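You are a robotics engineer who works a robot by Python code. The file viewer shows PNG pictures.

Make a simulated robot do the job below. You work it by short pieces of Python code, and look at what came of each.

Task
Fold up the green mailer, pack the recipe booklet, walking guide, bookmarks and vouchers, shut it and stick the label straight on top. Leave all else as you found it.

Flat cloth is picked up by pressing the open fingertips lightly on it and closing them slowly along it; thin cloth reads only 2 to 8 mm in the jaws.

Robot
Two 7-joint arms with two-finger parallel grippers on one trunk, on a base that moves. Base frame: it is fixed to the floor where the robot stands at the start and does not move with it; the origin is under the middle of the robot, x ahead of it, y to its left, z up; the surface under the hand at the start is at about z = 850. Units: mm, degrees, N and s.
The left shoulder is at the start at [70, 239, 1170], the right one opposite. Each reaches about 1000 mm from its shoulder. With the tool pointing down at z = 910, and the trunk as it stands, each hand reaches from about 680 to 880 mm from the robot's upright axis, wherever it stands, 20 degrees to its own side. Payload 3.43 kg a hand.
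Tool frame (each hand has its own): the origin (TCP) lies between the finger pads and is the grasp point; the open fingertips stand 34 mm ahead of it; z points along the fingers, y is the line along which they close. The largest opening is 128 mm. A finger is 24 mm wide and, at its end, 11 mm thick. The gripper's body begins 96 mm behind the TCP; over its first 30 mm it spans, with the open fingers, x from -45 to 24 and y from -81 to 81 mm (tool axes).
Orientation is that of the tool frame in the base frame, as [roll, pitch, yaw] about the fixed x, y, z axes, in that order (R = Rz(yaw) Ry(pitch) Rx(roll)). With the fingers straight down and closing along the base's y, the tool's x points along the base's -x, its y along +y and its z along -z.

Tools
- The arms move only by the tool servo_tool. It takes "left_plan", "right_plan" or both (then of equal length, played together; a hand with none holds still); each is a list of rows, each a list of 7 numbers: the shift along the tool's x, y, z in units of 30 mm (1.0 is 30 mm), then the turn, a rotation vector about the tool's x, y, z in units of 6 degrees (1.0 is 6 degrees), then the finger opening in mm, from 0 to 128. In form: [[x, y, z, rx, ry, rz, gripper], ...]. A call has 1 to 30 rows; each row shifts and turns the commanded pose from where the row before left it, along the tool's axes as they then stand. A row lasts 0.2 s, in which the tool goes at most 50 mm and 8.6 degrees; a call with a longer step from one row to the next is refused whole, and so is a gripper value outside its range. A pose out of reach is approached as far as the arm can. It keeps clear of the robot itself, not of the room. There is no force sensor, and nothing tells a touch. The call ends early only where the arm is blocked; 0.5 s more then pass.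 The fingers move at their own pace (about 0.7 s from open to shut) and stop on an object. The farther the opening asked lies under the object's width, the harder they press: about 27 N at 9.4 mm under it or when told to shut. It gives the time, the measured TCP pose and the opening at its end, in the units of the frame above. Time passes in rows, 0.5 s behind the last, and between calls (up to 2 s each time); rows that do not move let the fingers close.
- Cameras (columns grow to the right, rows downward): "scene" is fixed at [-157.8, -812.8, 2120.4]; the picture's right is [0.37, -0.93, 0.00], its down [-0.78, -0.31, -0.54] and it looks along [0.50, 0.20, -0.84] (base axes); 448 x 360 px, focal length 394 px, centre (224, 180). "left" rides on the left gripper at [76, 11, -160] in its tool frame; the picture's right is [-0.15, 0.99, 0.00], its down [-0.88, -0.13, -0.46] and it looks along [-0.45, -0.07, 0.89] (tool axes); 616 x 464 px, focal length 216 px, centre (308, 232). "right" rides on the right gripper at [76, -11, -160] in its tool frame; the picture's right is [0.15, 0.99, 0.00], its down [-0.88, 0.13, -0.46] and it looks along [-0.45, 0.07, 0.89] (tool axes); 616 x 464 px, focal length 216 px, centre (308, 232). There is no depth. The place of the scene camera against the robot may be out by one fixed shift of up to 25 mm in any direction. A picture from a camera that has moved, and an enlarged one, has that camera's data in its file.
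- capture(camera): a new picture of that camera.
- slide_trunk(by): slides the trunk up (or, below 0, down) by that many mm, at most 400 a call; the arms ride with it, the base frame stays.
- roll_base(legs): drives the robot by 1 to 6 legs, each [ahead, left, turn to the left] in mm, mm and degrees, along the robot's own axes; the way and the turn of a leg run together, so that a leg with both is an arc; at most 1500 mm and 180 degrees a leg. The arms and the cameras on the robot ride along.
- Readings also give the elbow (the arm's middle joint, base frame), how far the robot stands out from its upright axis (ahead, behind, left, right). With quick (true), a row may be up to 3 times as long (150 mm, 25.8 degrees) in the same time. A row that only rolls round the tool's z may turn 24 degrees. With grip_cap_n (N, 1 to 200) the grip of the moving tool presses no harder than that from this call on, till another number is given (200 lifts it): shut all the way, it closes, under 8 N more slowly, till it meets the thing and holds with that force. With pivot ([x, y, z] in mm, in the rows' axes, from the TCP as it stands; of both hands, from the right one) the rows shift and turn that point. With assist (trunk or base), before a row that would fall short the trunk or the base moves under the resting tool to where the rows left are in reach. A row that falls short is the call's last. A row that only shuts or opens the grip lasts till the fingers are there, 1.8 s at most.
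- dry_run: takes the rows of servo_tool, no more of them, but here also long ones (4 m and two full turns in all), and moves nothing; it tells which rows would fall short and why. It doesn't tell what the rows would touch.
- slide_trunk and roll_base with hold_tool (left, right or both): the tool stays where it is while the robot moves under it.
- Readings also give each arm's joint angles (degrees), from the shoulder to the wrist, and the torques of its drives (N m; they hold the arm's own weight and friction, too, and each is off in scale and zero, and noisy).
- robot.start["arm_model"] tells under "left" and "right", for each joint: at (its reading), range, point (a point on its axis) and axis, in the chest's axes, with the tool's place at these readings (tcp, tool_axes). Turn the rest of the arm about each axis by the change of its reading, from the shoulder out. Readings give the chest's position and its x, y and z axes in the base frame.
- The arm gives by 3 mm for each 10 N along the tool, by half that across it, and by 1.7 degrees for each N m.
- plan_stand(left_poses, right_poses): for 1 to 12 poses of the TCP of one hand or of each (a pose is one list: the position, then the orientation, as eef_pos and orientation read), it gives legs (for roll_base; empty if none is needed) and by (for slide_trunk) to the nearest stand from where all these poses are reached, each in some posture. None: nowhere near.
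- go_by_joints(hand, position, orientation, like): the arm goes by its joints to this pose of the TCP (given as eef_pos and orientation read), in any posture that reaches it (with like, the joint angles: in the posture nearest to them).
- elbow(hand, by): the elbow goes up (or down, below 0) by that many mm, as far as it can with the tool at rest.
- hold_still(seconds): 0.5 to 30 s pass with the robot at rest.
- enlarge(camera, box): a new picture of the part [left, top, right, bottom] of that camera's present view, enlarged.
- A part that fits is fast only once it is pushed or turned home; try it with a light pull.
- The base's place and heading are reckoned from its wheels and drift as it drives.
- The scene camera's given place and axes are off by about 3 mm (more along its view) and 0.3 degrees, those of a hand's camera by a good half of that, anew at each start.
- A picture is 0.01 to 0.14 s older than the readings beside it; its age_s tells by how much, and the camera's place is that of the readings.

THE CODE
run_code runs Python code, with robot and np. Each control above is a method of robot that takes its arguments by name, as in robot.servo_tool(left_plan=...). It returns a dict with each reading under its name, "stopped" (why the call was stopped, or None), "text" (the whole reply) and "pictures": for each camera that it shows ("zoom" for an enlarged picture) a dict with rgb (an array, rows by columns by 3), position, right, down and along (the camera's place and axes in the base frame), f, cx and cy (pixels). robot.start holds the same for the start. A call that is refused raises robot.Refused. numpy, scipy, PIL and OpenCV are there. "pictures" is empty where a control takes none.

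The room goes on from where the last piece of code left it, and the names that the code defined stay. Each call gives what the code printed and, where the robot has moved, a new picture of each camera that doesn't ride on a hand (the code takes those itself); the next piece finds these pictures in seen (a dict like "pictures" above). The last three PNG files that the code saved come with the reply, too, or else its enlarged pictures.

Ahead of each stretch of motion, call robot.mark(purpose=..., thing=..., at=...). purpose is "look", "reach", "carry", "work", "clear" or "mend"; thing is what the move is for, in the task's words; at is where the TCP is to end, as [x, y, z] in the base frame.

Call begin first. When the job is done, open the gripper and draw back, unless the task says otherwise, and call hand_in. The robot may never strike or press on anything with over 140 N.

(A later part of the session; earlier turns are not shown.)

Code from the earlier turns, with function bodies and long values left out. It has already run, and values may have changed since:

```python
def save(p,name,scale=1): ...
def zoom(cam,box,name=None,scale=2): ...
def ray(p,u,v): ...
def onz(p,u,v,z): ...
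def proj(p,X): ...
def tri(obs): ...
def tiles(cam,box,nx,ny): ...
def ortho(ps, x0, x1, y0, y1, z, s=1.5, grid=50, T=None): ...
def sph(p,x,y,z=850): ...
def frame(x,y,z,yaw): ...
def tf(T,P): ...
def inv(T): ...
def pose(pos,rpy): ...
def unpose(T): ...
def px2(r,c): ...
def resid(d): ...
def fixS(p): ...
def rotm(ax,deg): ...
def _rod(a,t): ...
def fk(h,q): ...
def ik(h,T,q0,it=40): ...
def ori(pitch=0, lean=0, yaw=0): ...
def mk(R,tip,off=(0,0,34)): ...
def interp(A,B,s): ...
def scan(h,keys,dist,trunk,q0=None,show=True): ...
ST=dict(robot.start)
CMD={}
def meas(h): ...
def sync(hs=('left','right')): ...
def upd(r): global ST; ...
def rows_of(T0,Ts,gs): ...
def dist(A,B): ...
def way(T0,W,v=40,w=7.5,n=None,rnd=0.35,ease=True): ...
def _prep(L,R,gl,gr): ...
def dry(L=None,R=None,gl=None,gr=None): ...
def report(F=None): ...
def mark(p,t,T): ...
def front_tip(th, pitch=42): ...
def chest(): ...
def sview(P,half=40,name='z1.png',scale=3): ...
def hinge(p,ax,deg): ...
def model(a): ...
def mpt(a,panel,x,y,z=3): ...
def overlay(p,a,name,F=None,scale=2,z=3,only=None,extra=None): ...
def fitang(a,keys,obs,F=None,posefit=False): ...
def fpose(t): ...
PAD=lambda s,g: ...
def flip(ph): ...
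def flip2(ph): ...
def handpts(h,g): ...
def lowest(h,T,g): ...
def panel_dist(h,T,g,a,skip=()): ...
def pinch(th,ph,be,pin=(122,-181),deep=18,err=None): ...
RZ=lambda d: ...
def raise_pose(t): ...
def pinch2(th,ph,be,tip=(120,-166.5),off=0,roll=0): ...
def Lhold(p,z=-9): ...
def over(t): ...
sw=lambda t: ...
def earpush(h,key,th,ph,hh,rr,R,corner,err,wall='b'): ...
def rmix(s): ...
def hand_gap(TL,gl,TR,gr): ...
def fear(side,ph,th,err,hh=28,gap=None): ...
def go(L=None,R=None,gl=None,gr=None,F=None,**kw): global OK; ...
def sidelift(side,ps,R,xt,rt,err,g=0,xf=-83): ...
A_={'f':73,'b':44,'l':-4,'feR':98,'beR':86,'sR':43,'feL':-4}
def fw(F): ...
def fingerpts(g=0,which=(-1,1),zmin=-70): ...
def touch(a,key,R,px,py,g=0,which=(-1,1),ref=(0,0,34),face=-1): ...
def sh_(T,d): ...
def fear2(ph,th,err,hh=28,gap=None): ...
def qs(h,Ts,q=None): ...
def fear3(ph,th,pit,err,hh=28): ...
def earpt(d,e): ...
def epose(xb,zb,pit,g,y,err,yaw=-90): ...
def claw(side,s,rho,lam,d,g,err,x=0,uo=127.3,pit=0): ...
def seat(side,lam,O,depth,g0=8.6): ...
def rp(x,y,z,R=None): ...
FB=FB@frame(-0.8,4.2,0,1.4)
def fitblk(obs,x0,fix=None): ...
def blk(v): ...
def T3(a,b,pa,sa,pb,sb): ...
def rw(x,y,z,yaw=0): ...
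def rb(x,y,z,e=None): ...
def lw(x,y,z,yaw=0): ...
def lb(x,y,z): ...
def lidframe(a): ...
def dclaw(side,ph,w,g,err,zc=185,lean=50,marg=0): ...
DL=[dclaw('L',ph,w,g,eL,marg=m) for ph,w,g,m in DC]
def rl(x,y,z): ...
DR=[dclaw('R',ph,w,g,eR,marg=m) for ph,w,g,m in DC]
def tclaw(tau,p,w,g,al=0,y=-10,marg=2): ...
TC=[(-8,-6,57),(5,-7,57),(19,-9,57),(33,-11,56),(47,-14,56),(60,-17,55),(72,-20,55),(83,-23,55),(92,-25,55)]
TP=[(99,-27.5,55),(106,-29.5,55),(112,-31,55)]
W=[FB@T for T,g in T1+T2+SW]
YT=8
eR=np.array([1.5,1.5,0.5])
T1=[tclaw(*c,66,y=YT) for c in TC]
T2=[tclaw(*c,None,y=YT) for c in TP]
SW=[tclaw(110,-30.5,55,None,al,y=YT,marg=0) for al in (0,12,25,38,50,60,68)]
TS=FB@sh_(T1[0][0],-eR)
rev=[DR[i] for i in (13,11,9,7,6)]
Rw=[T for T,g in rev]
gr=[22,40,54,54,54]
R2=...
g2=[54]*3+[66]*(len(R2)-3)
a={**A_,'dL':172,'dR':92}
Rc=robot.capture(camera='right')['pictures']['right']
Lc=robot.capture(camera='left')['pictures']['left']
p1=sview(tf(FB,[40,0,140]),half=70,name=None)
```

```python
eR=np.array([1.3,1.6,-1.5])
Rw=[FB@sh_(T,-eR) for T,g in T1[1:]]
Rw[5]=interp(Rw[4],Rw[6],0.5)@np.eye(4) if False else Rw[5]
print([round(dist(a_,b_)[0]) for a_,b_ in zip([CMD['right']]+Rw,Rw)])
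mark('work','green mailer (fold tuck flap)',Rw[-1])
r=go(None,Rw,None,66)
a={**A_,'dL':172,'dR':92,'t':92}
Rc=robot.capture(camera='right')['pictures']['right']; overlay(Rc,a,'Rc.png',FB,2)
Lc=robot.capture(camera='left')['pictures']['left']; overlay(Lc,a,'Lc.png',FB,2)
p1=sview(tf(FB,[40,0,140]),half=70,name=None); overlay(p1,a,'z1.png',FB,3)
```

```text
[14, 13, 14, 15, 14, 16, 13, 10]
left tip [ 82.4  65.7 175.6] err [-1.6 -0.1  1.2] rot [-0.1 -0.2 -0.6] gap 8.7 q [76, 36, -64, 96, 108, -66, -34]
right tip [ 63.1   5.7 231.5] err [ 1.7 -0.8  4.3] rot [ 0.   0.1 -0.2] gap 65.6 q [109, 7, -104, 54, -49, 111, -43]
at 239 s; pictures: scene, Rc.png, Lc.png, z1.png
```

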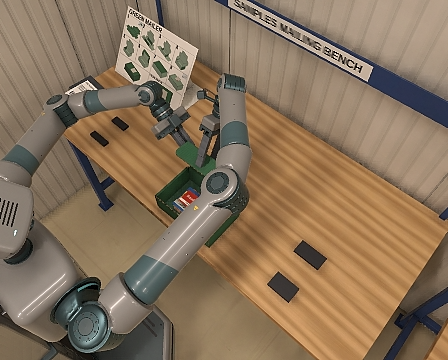

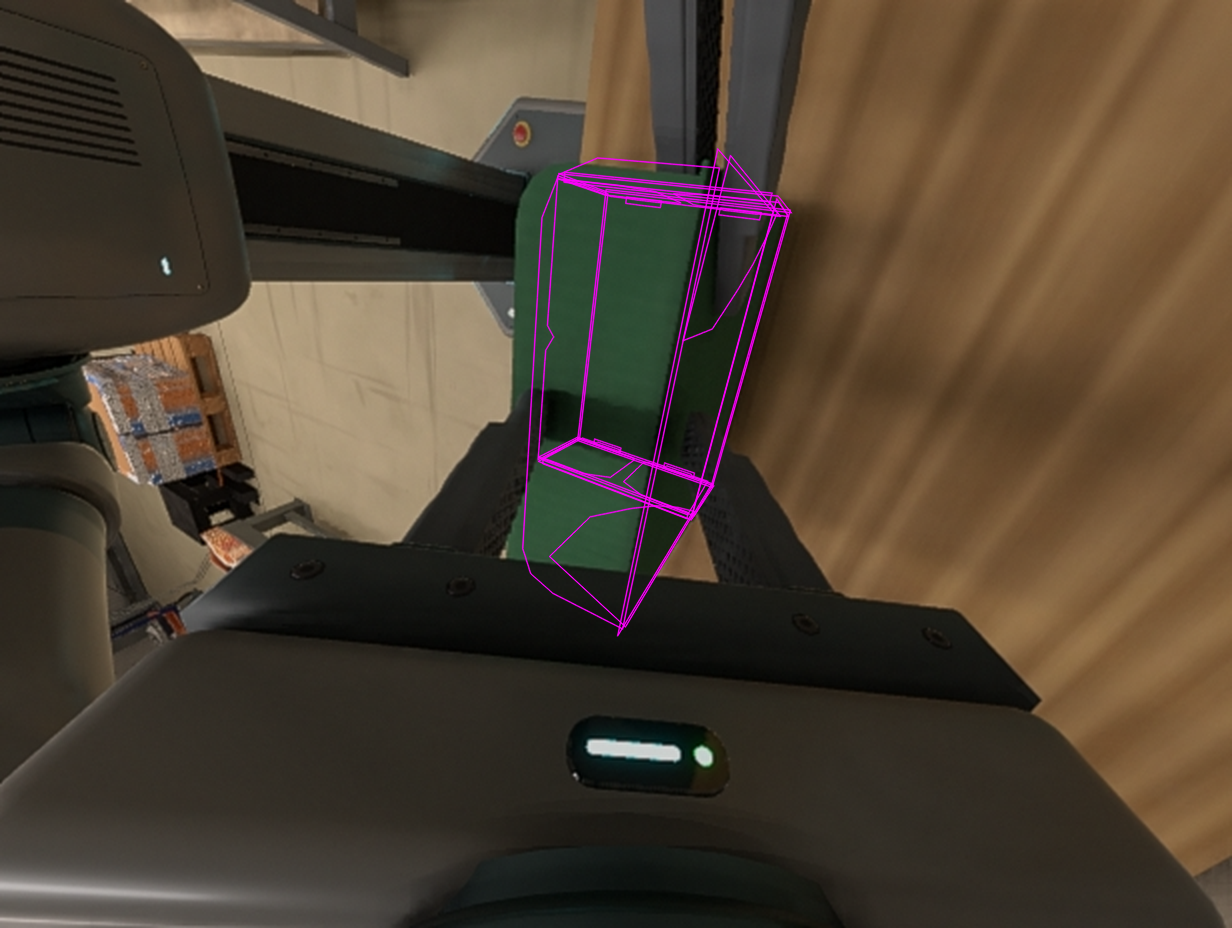

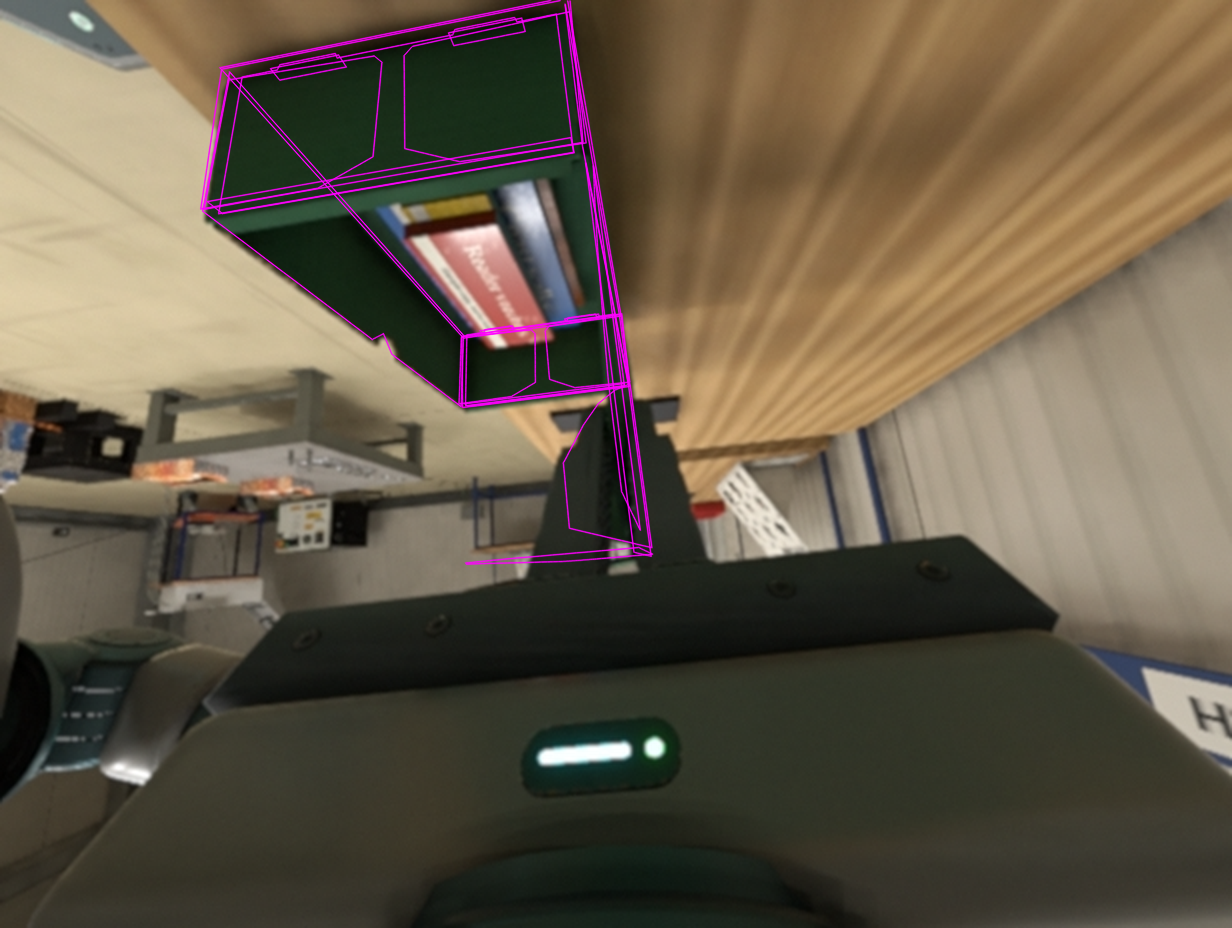

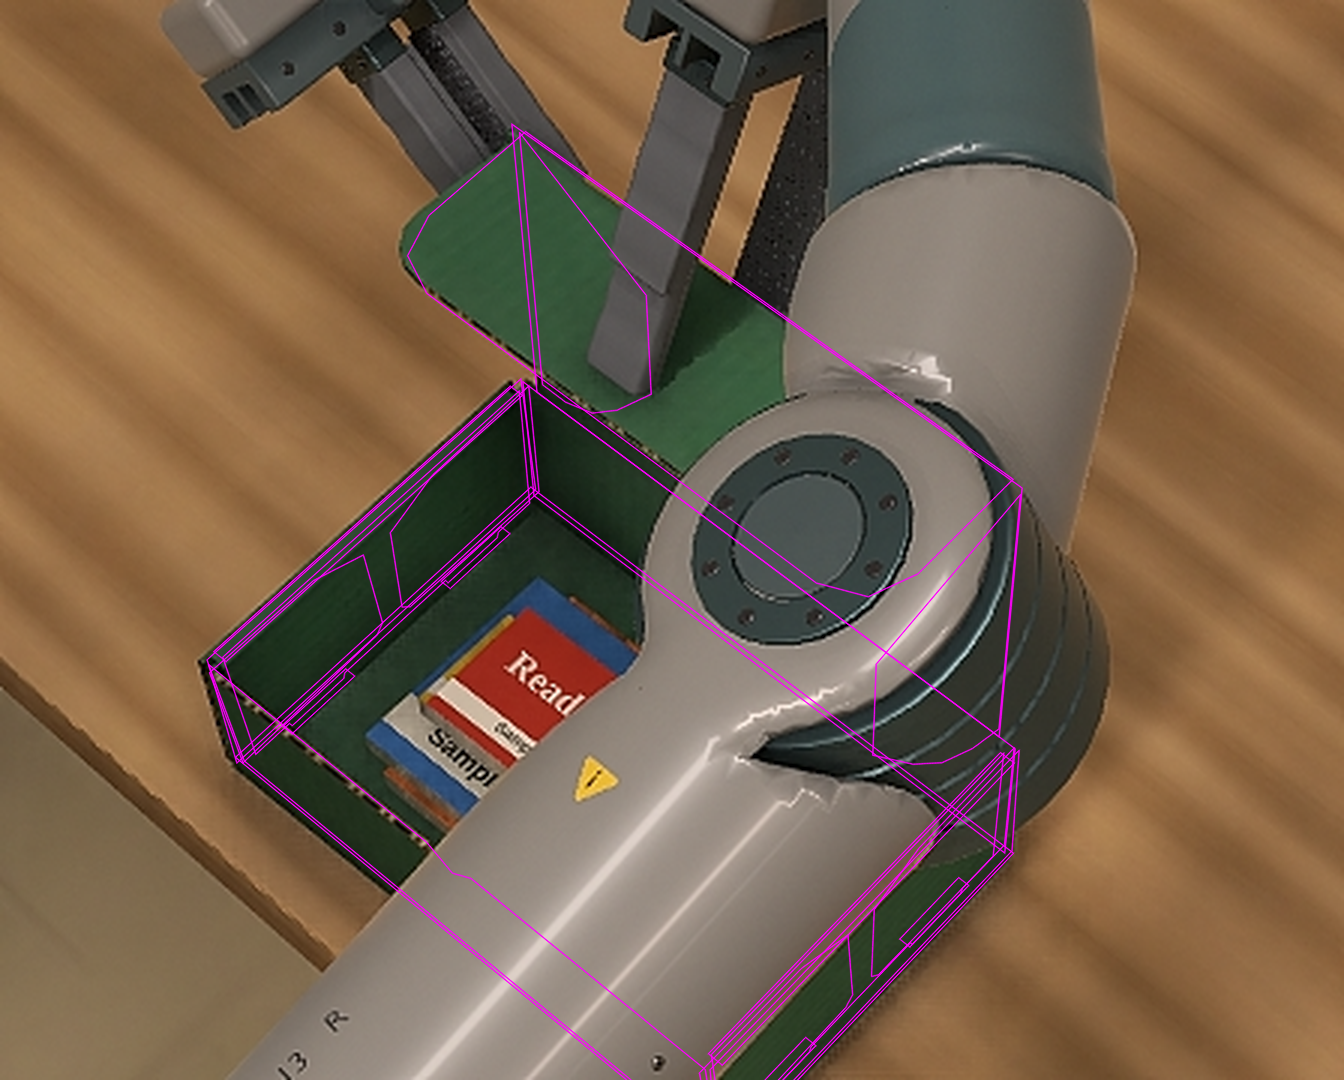

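```python
z1=zoom('right',[240,60,400,300]); overlay(z1,{**a,'t':85,'l':0.7},'z1.png',FB,2)
p2=sview(tf(FB,[50,60,240]),half=26,name=None); overlay(p2,{**a,'t':85,'l':0.7},'z2.png',FB,3)
print(tf(inv(FB)@meas('right'),[[0,-32.8,34],[0,32.8,34]]).round(1))
```

```text
[[ 33.8   5.8 246.2]
 [ 92.4   5.5 216.8]]
at 239 s; pictures: z1.png, z2.png
```

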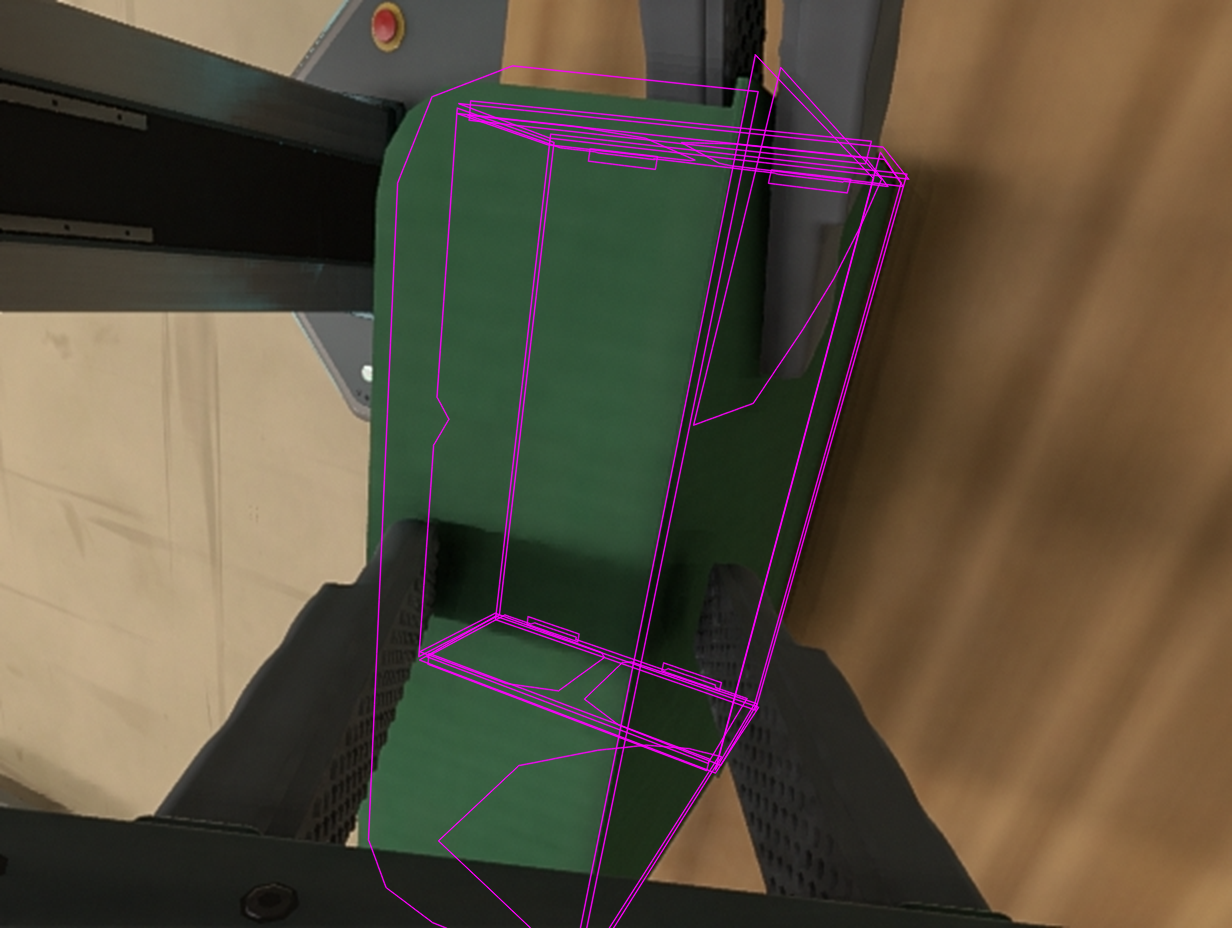

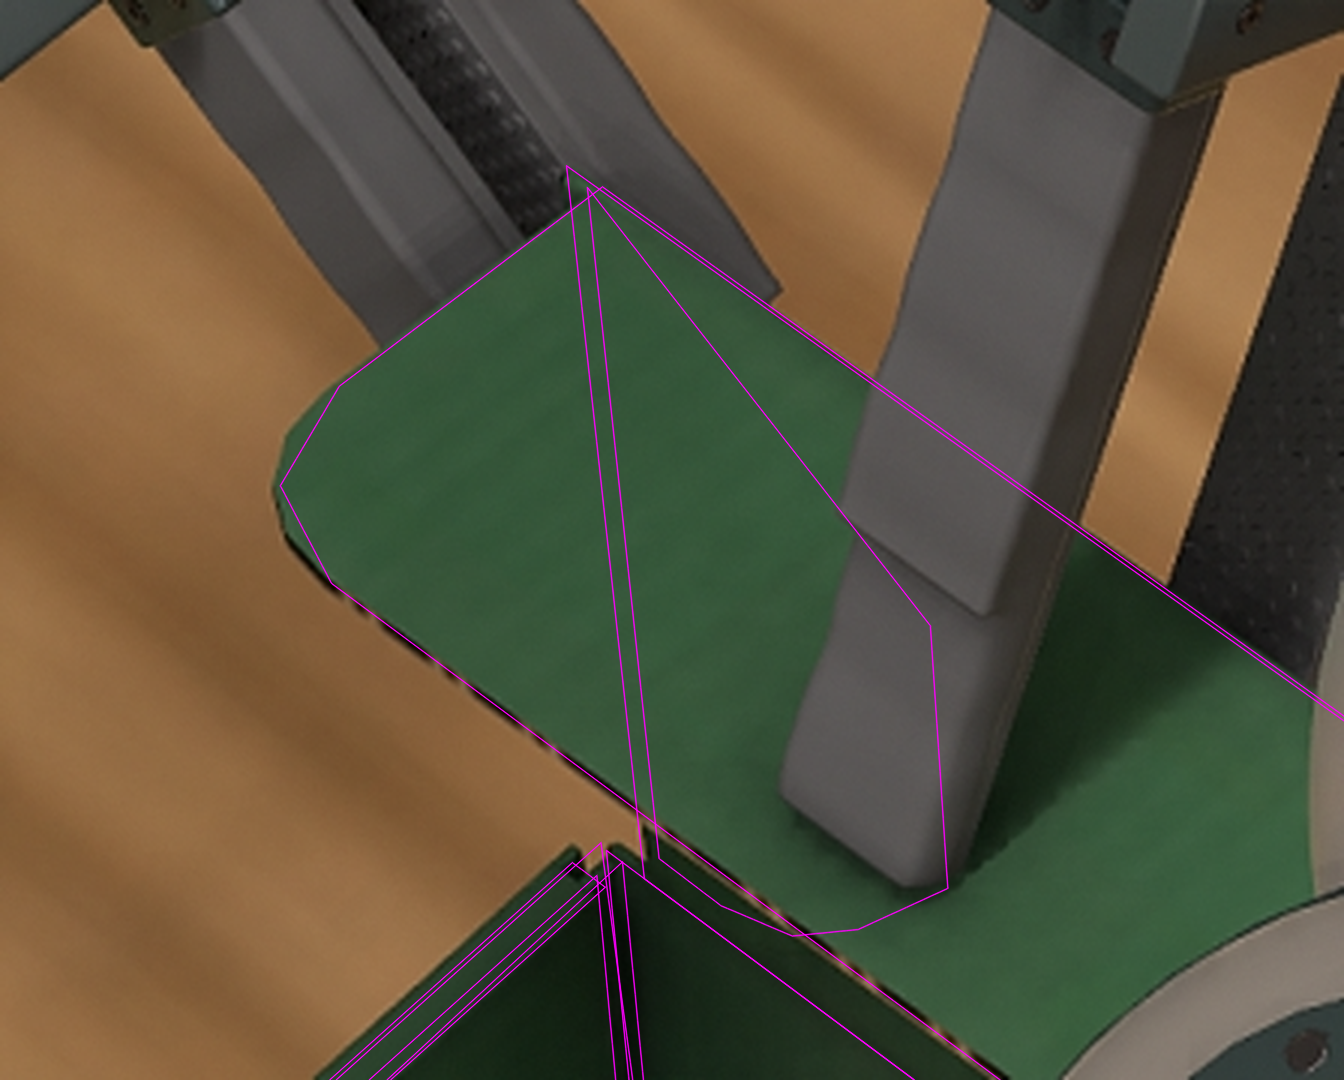

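```python
M=meas('right')
for s in (-1,1):
    for x in (12,-12): print(s,x,(proj(z1,tf(M,[x,s*32.8,34]))*2).round(0))
z2=zoom('right',[258,180,361,258],None)
ex=[tf(M,[(12,s*32.8,34),(-12,s*32.8,34),(-12,s*32.8,0),(12,s*32.8,0)]) for s in(-1,1)]
im=overlay({**z2,'rgb':np.clip(z2['rgb']*1.9,0,255).astype(np.uint8)},{**a,'t':85,'l':0.7},'z2.png',FB,2,only=['t'],extra=ex)
```

```text
-1 12 [446. 526.]
-1 -12 [438. 616.]
1 12 [713. 563.]
1 -12 [692. 650.]
at 239 s; pictures: z2.png
```

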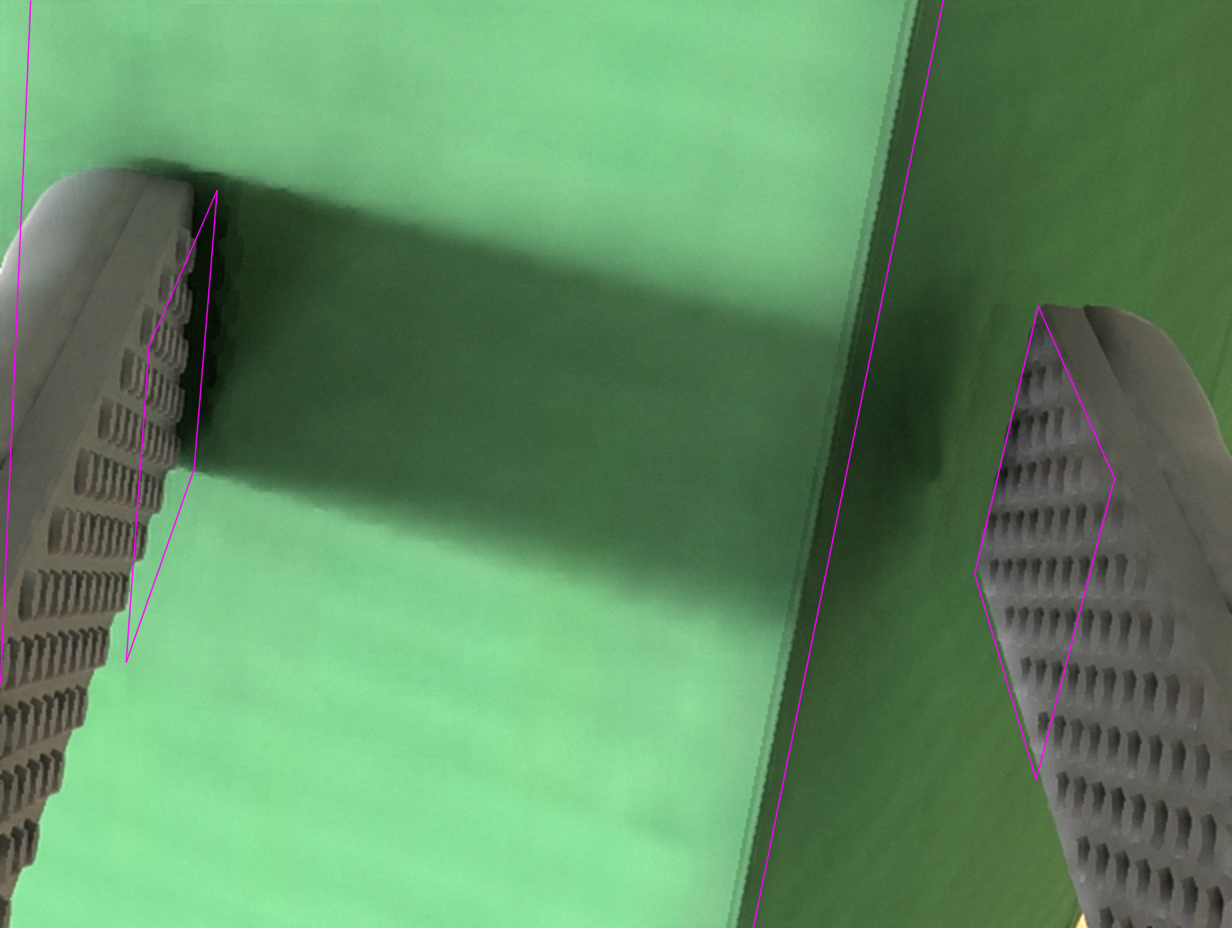

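```python
Cc=np.array([83.7,239.5])
def tp(tau,p,g,err,w=51):
    t=np.radians(tau-0.5); P=Cc+w*np.array([-np.sin(t),np.cos(t)])+1.5*np.array([np.cos(t),np.sin(t)])
    return FB@mk(ori(p,0,-90),np.array([P[0],6,P[1]])-err,(0,-g/2,34))
Rw=[tp(t,p,g,np.array([1.7,-0.8,ez])) for t,p,g,ez in [(91,-27.8,66,4.6),(98,-29.2,64,4.9),(104,-30.6,61,5.1),(110,-32,58.5,5),(110,-32,58.5,4),(110,-32,58.5,3.5)]]
gr=[66,66,62,58,53,53]
r=dry(None,Rw,None,gr)
if 'every row' in r['text']:
    mark('work','green mailer (fold tuck flap)',Rw[-1])
    r=go(None,Rw,None,gr)
    g=ST['right_finger_gap']; print(tf(inv(FB)@meas('right'),[[0,-g/2,34],[0,g/2,34]]).round(1))
    a={**A_,'dL':172,'dR':92,'t':110,'l':1.2}
    z1=zoom('right',[240,60,400,300]); overlay(z1,a,'z1.png',FB,2)
    p2=sview(tf(FB,[50,60,230]),half=30,name=None); overlay(p2,a,'z2.png',FB,3)
```

```text
DRY 6 every row is in reach
left tip [ 79.1  66.4 175.2] err [-4.8  0.6  0.9] rot [ 0.1 -0.4 -1.1] gap 9.1 q [76, 36, -64, 96, 108, -67, -34]
right tip [ 60.1   5.3 210.5] err [ 1.4 -1.5  5.9] rot [-0.  -0.9 -0. ] gap 54.6 q [107, 5, -108, 50, -46, 112, -46]
[[ 36.7   5.3 224.6]
 [ 83.5   5.3 196.4]]
at 240 s; pictures: scene, z1.png, z2.png
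```

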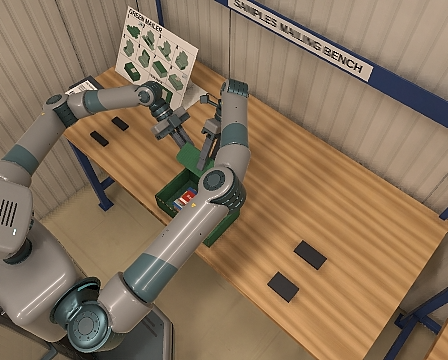

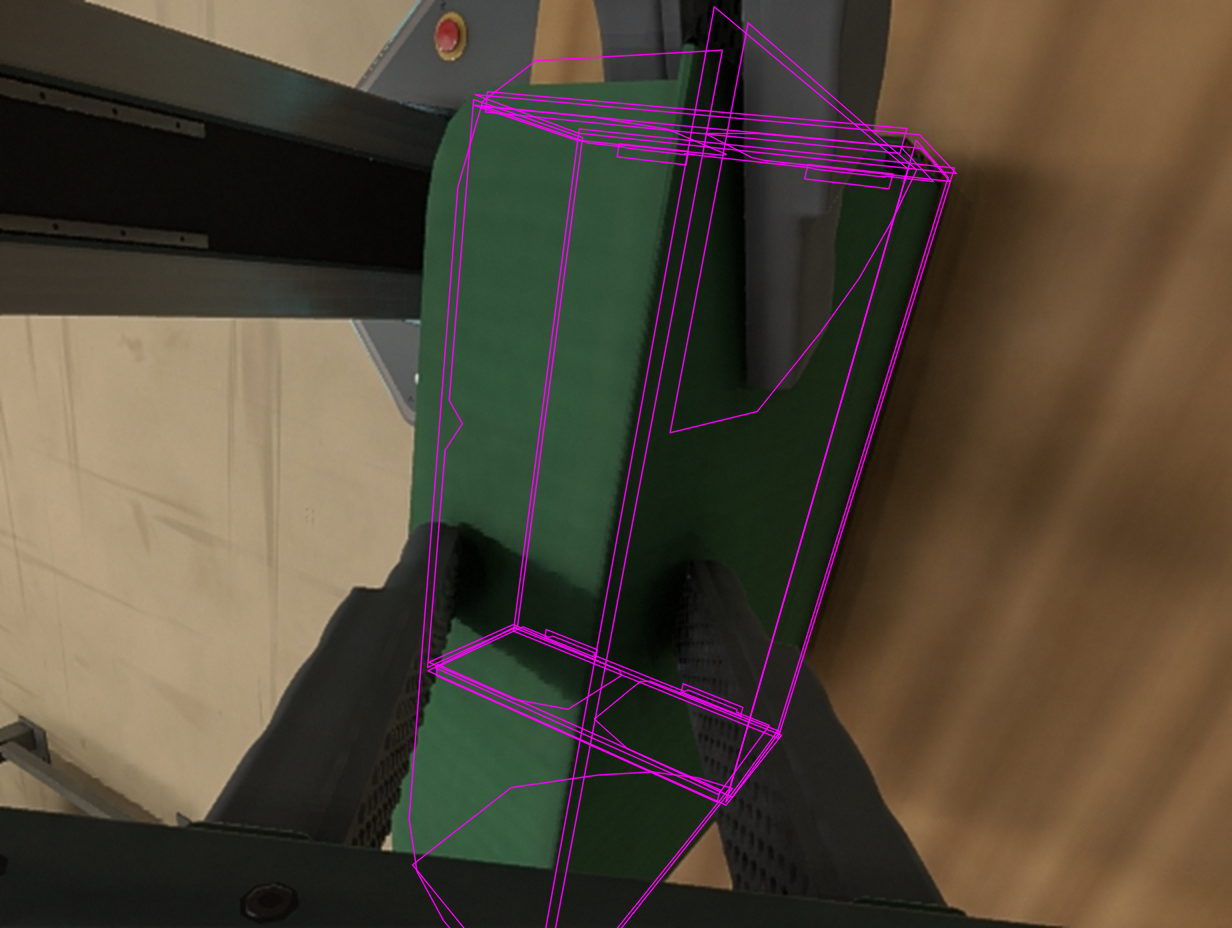

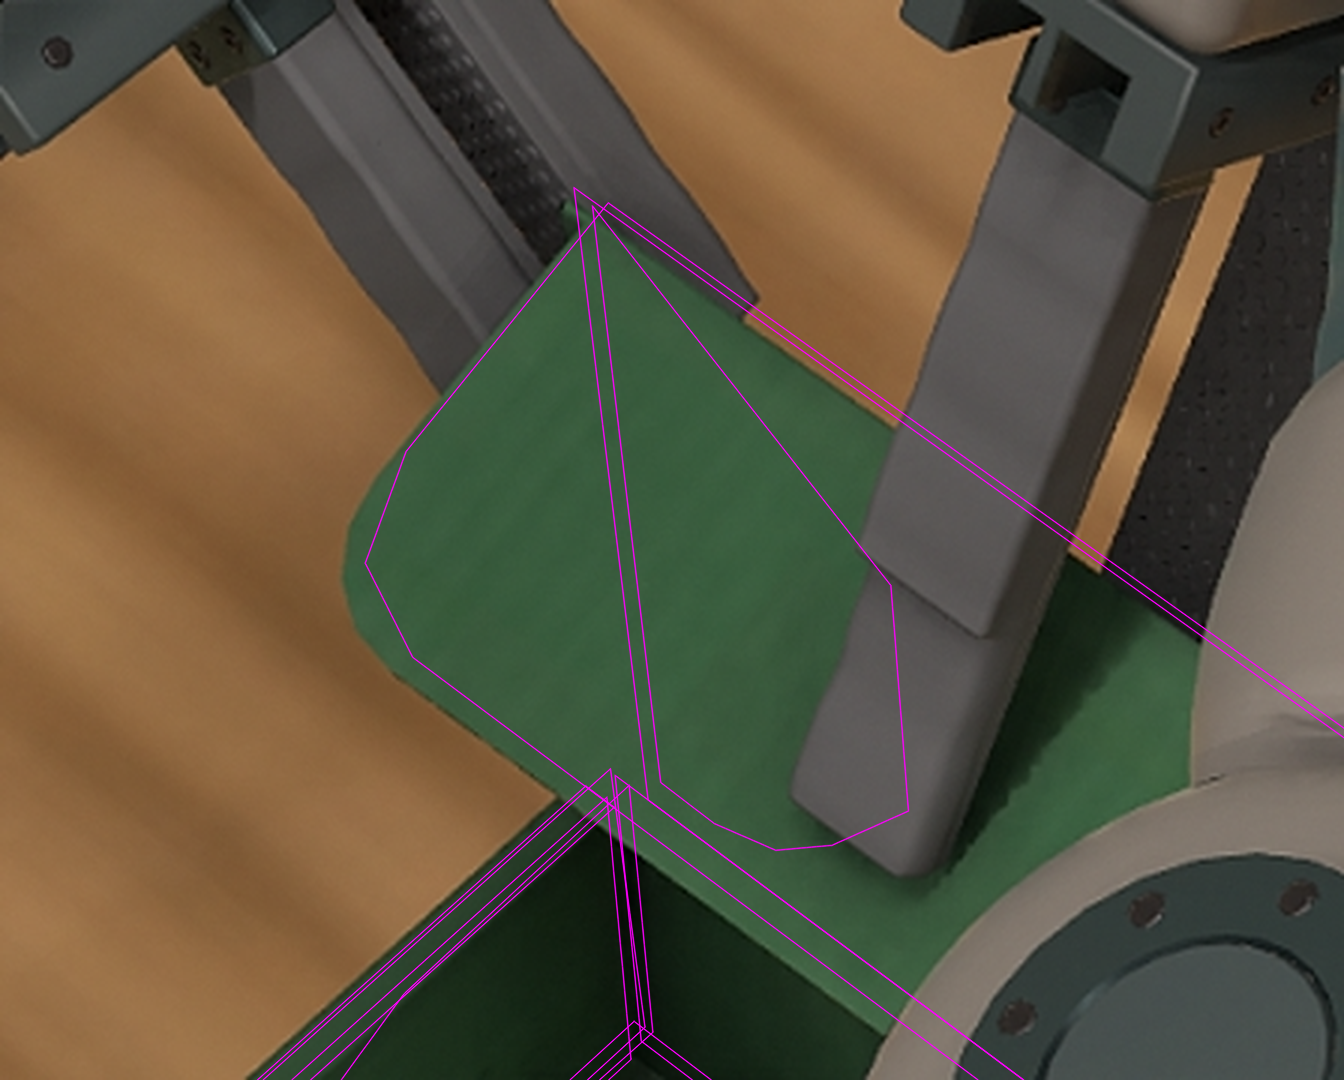

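```python
d_=FB[:3,:3]@[-3,0,-6]
Lw=[sh_(DL[i][0],d_*k) for i,k in ((13,0.5),(11,1),(9,1),(7,1),(6,1))]
Lw+=way(Lw[-1],[sh_(Lw[-1],FB[:3,:3]@[-8,42,10])],n=2)
gl=[24,42,56,56,56,56,56]
mark('clear','green mailer (left dust flap)',Lw[-1])
r=go(Lw,[CMD['right']],gl,[49])
g=ST['right_finger_gap']; print(tf(inv(FB)@meas('right'),[[0,-g/2,34],[0,g/2,34]]).round(1))
a={**A_,'dL':90,'dR':90,'t':110,'l':3}
z1=zoom('right',[240,40,400,280]); overlay(z1,a,'z1.png',FB,2)
Lc=robot.capture(camera='left')['pictures']['left']; overlay(Lc,a,'Lc.png',FB,2)
p2=sview(tf(FB,[40,70,170]),half=36,name=None); overlay(p2,a,'z2.png',FB,3)
```

```text
left tip [ 57.4 169.4 181. ] err [ 0.6  0.7 -0.2] rot [0.1 0.2 0. ] gap 55.9 q [74, 48, -61, 100, 114, -70, -40]
right tip [ 58.2   7.3 207.6] err [-0.   0.5  2.7] rot [0.1 0.  0.3] gap 49.7 q [107, 5, -108, 50, -45, 112, -46]
[[ 37.1   7.1 220.7]
 [ 79.3   7.4 194.4]]
at 243 s; pictures: scene, z1.png, Lc.png, z2.png
```

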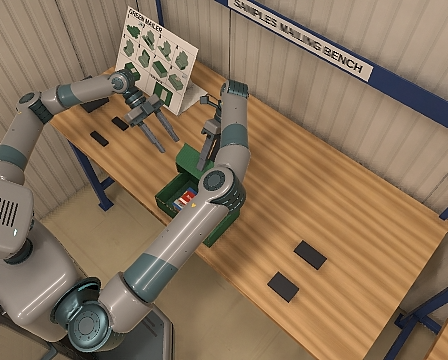

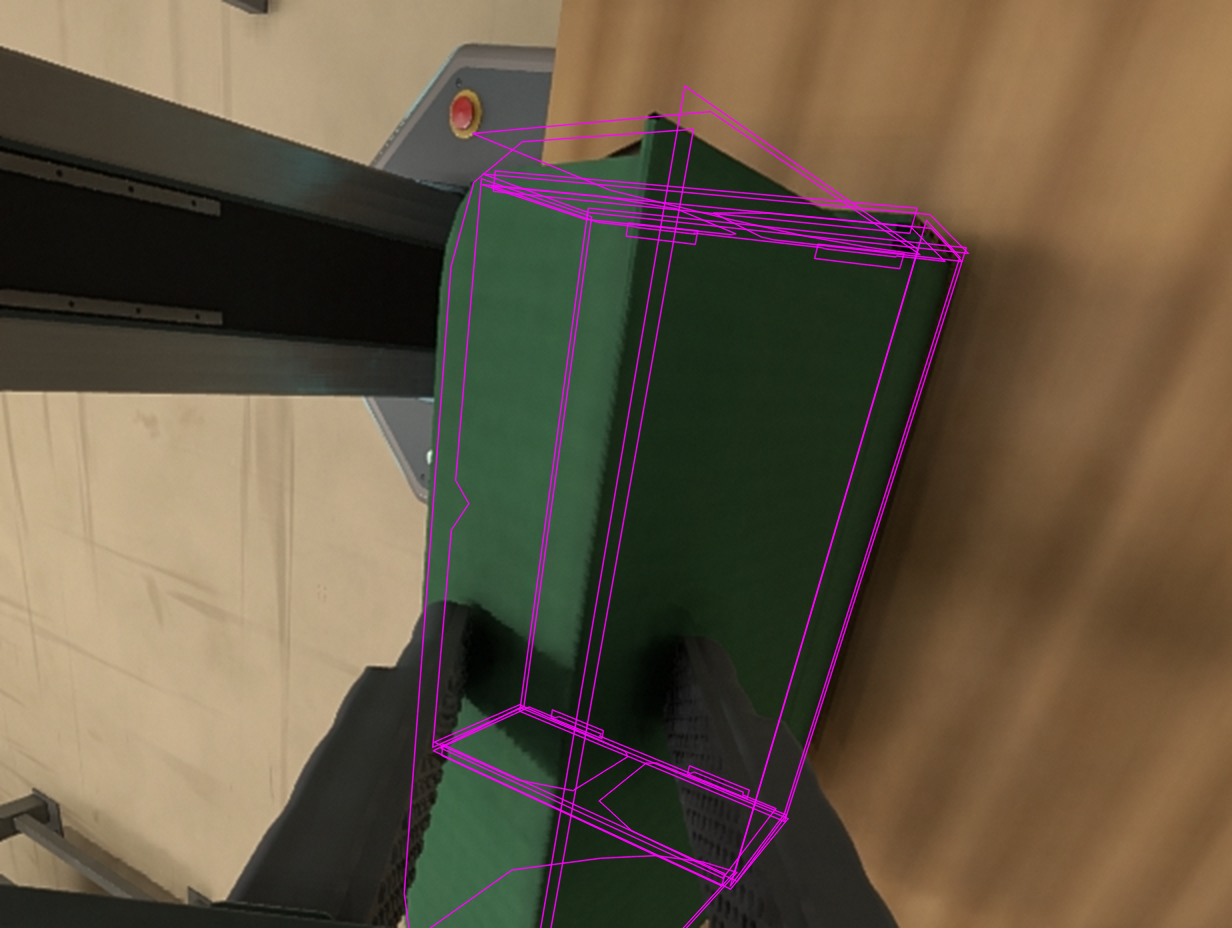

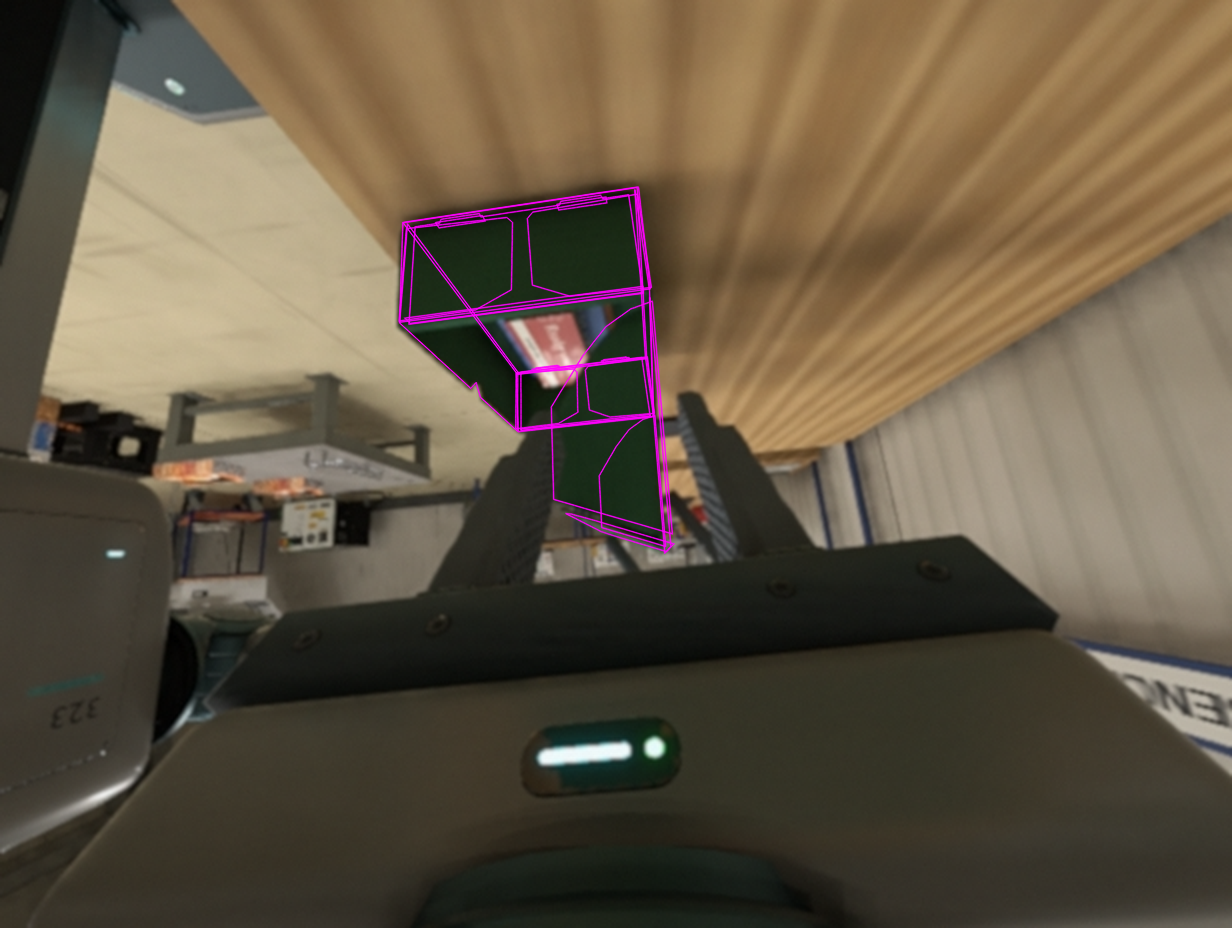

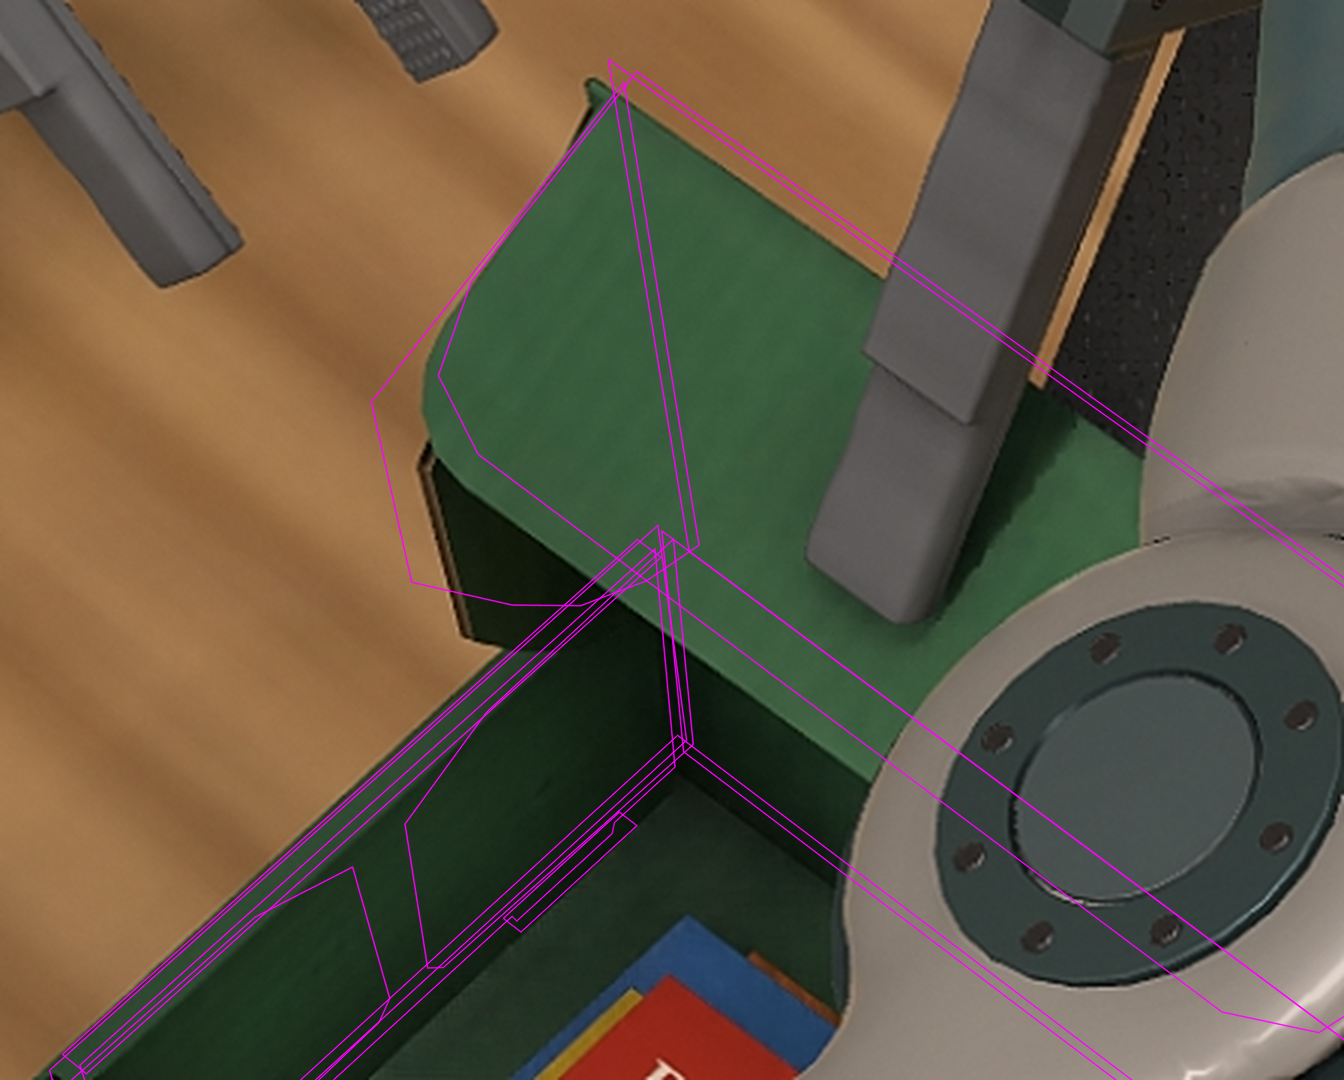

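```python
SP=robot.capture(camera='scene')['pictures']['scene']; save(SP,'a.png',2)
Lp=robot.capture(camera='left')['pictures']['left']; save(Lp,'b.png',2)
Rp=robot.capture(camera='right')['pictures']['right']; save(Rp,'c.png',2)
report(FB)
```

```text
left tip [ 57.4 169.4 181. ] err [ 0.6  0.7 -0.2] rot [0.1 0.2 0. ] gap 55.9 q [74, 48, -61, 100, 114, -70, -40]
right tip [ 58.2   7.3 207.6] err [-0.   0.5  2.7] rot [0.1 0.  0.3] gap 49.7 q [107, 5, -108, 50, -45, 112, -46]
at 243 s; pictures: a.png, b.png, c.png
```

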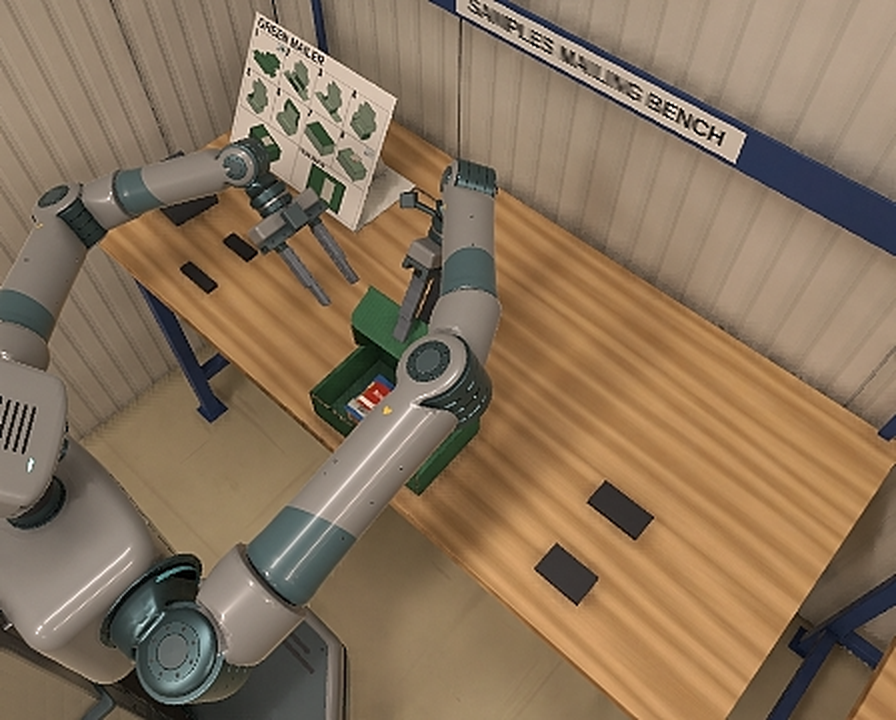

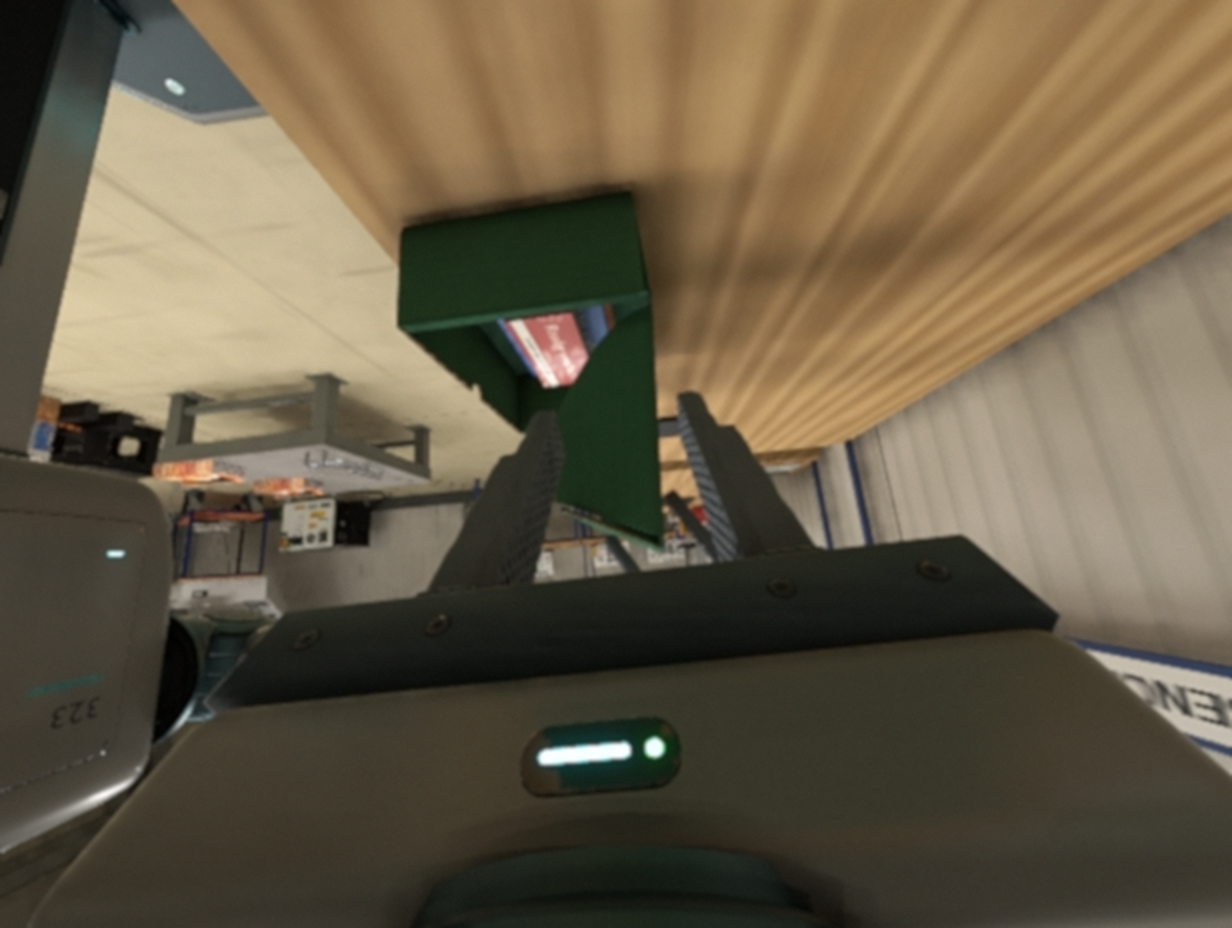

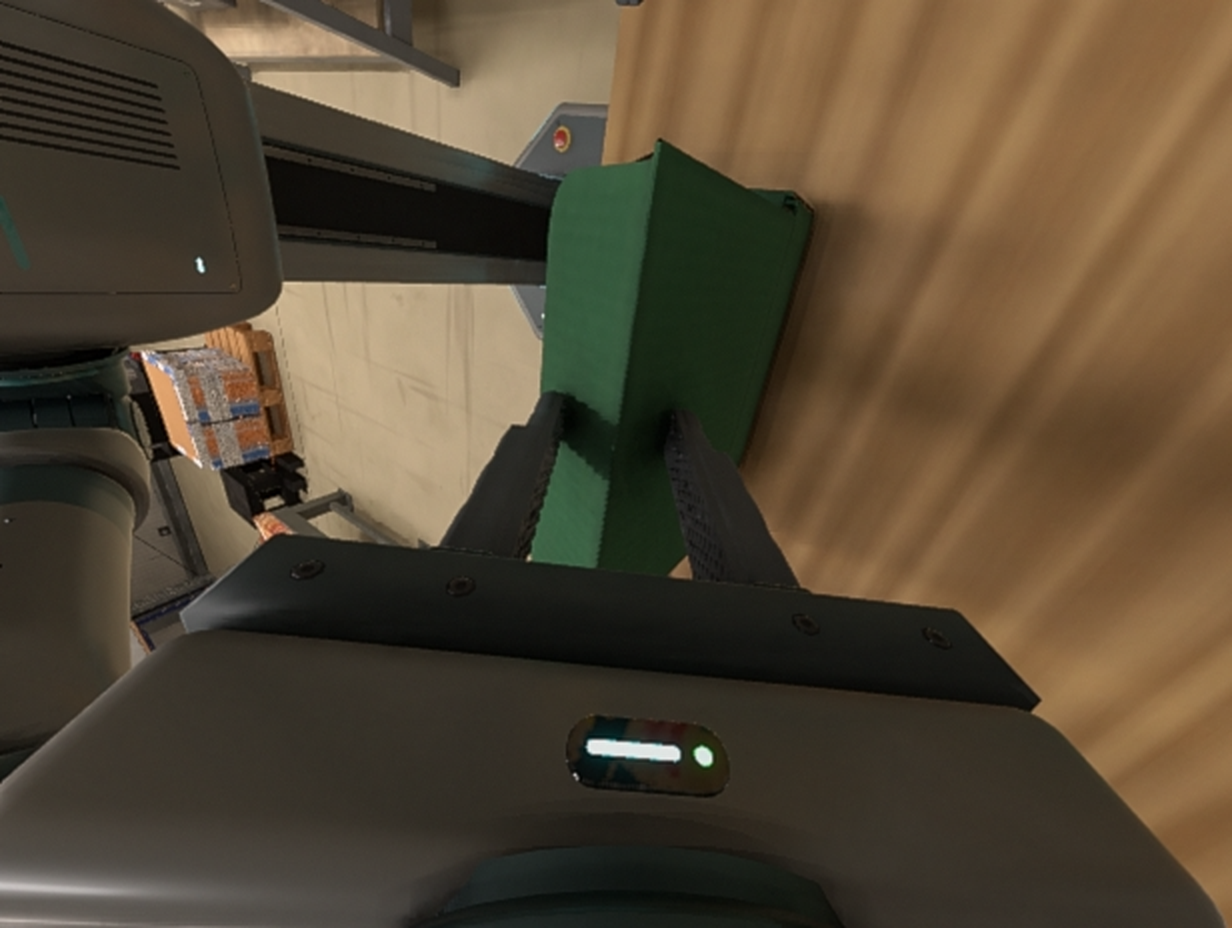

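```python
HP=np.array([84.0,0,79.5])
R0=inv(FB)@CMD['right']   # commanded pose at alpha0
M0=inv(FB)@meas('right')
AL0=3.0
def swing(al):
    "keep the measured pose on its arc; the commanded one stays 2 mm below it"
    H=hinge(HP,(0,1,0),-(al-AL0))
    T=H@M0; T=T.copy(); T[:3,:3]=H[:3,:3]@R0[:3,:3]
    bias=np.array([0,-0.5,-2.0])+H[:3,:3]@np.array([0,0,-0.7])
    return FB@sh_(T,bias)
print(dist(swing(3),CMD['right']))
Ts=[swing(a) for a in (5,9,13.5,18,20)]
print(qs('right',[swing(a) for a in range(3,70,7)]))
for a in (20,40,66): print(a,hand_gap(CMD['left'],56,swing(a),49), tf(inv(FB)@swing(a),[[0,-25,34],[0,25,34]]).round(1))
dry(R=Ts,gr=49)
mark('work','green mailer lid',Ts[-1])
r=go(R=Ts,gr=49)
SP=robot.capture(camera='scene')['pictures']['scene']
sview(tf(FB,[20,-40,110]),55,'a.png',3)
Lp=robot.capture(camera='left')['pictures']['left']; zl=zoom('left',[180,80,380,290],'b.png',2)
Rp=robot.capture(camera='right')['pictures']['right']; save(Rp,'c.png',2)
```

```text
(np.float64(0.03186068314384241), np.float64(2.313382640655312e-15))
[([109, 4, -117, 48, -39, 110, -50], 0), ([112, 10, -113, 64, -44, 100, -43], 0), ([113, 14, -110, 77, -50, 93, -35], 0), ([114, 18, -106, 88, -57, 88, -28], 0), ([114, 21, -104, 98, -65, 84, -20], 0), ([113, 23, -102, 107, -73, 81, -11], 0), ([112, 24, -101, 115, -82, 79, -3], 0), ([111, 25, -102, 123, -92, 79, 7], 0), ([110, 24, -103, 130, -102, 80, 16], 0), ([109, 22, -106, 136, -113, 83, 25], 0)]
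20 143 [[ -2.    6.8 198.2]
 [ 46.2   6.8 185.3]]
40 142 [[-38.2   6.8 161.5]
 [ 11.7   6.8 165.9]]
66 151 [[-62.6   6.8  99.5]
 [-19.8   6.8 125.2]]
DRY 5 every row is in reach
left tip [ 57.6 169.2 180.8] err [ 0.8  0.5 -0.4] rot [0.1 0.2 0. ] gap 55.9 q [74, 48, -61, 100, 114, -70, -40]
right tip [ 20.    6.7 194.2] err [-1.9 -0.1  2.4] rot [-0.   0.3  0.3] gap 49.5 q [114, 16, -108, 82, -52, 91, -32]
at 245 s; pictures: scene, a.png, b.png, c.png
```

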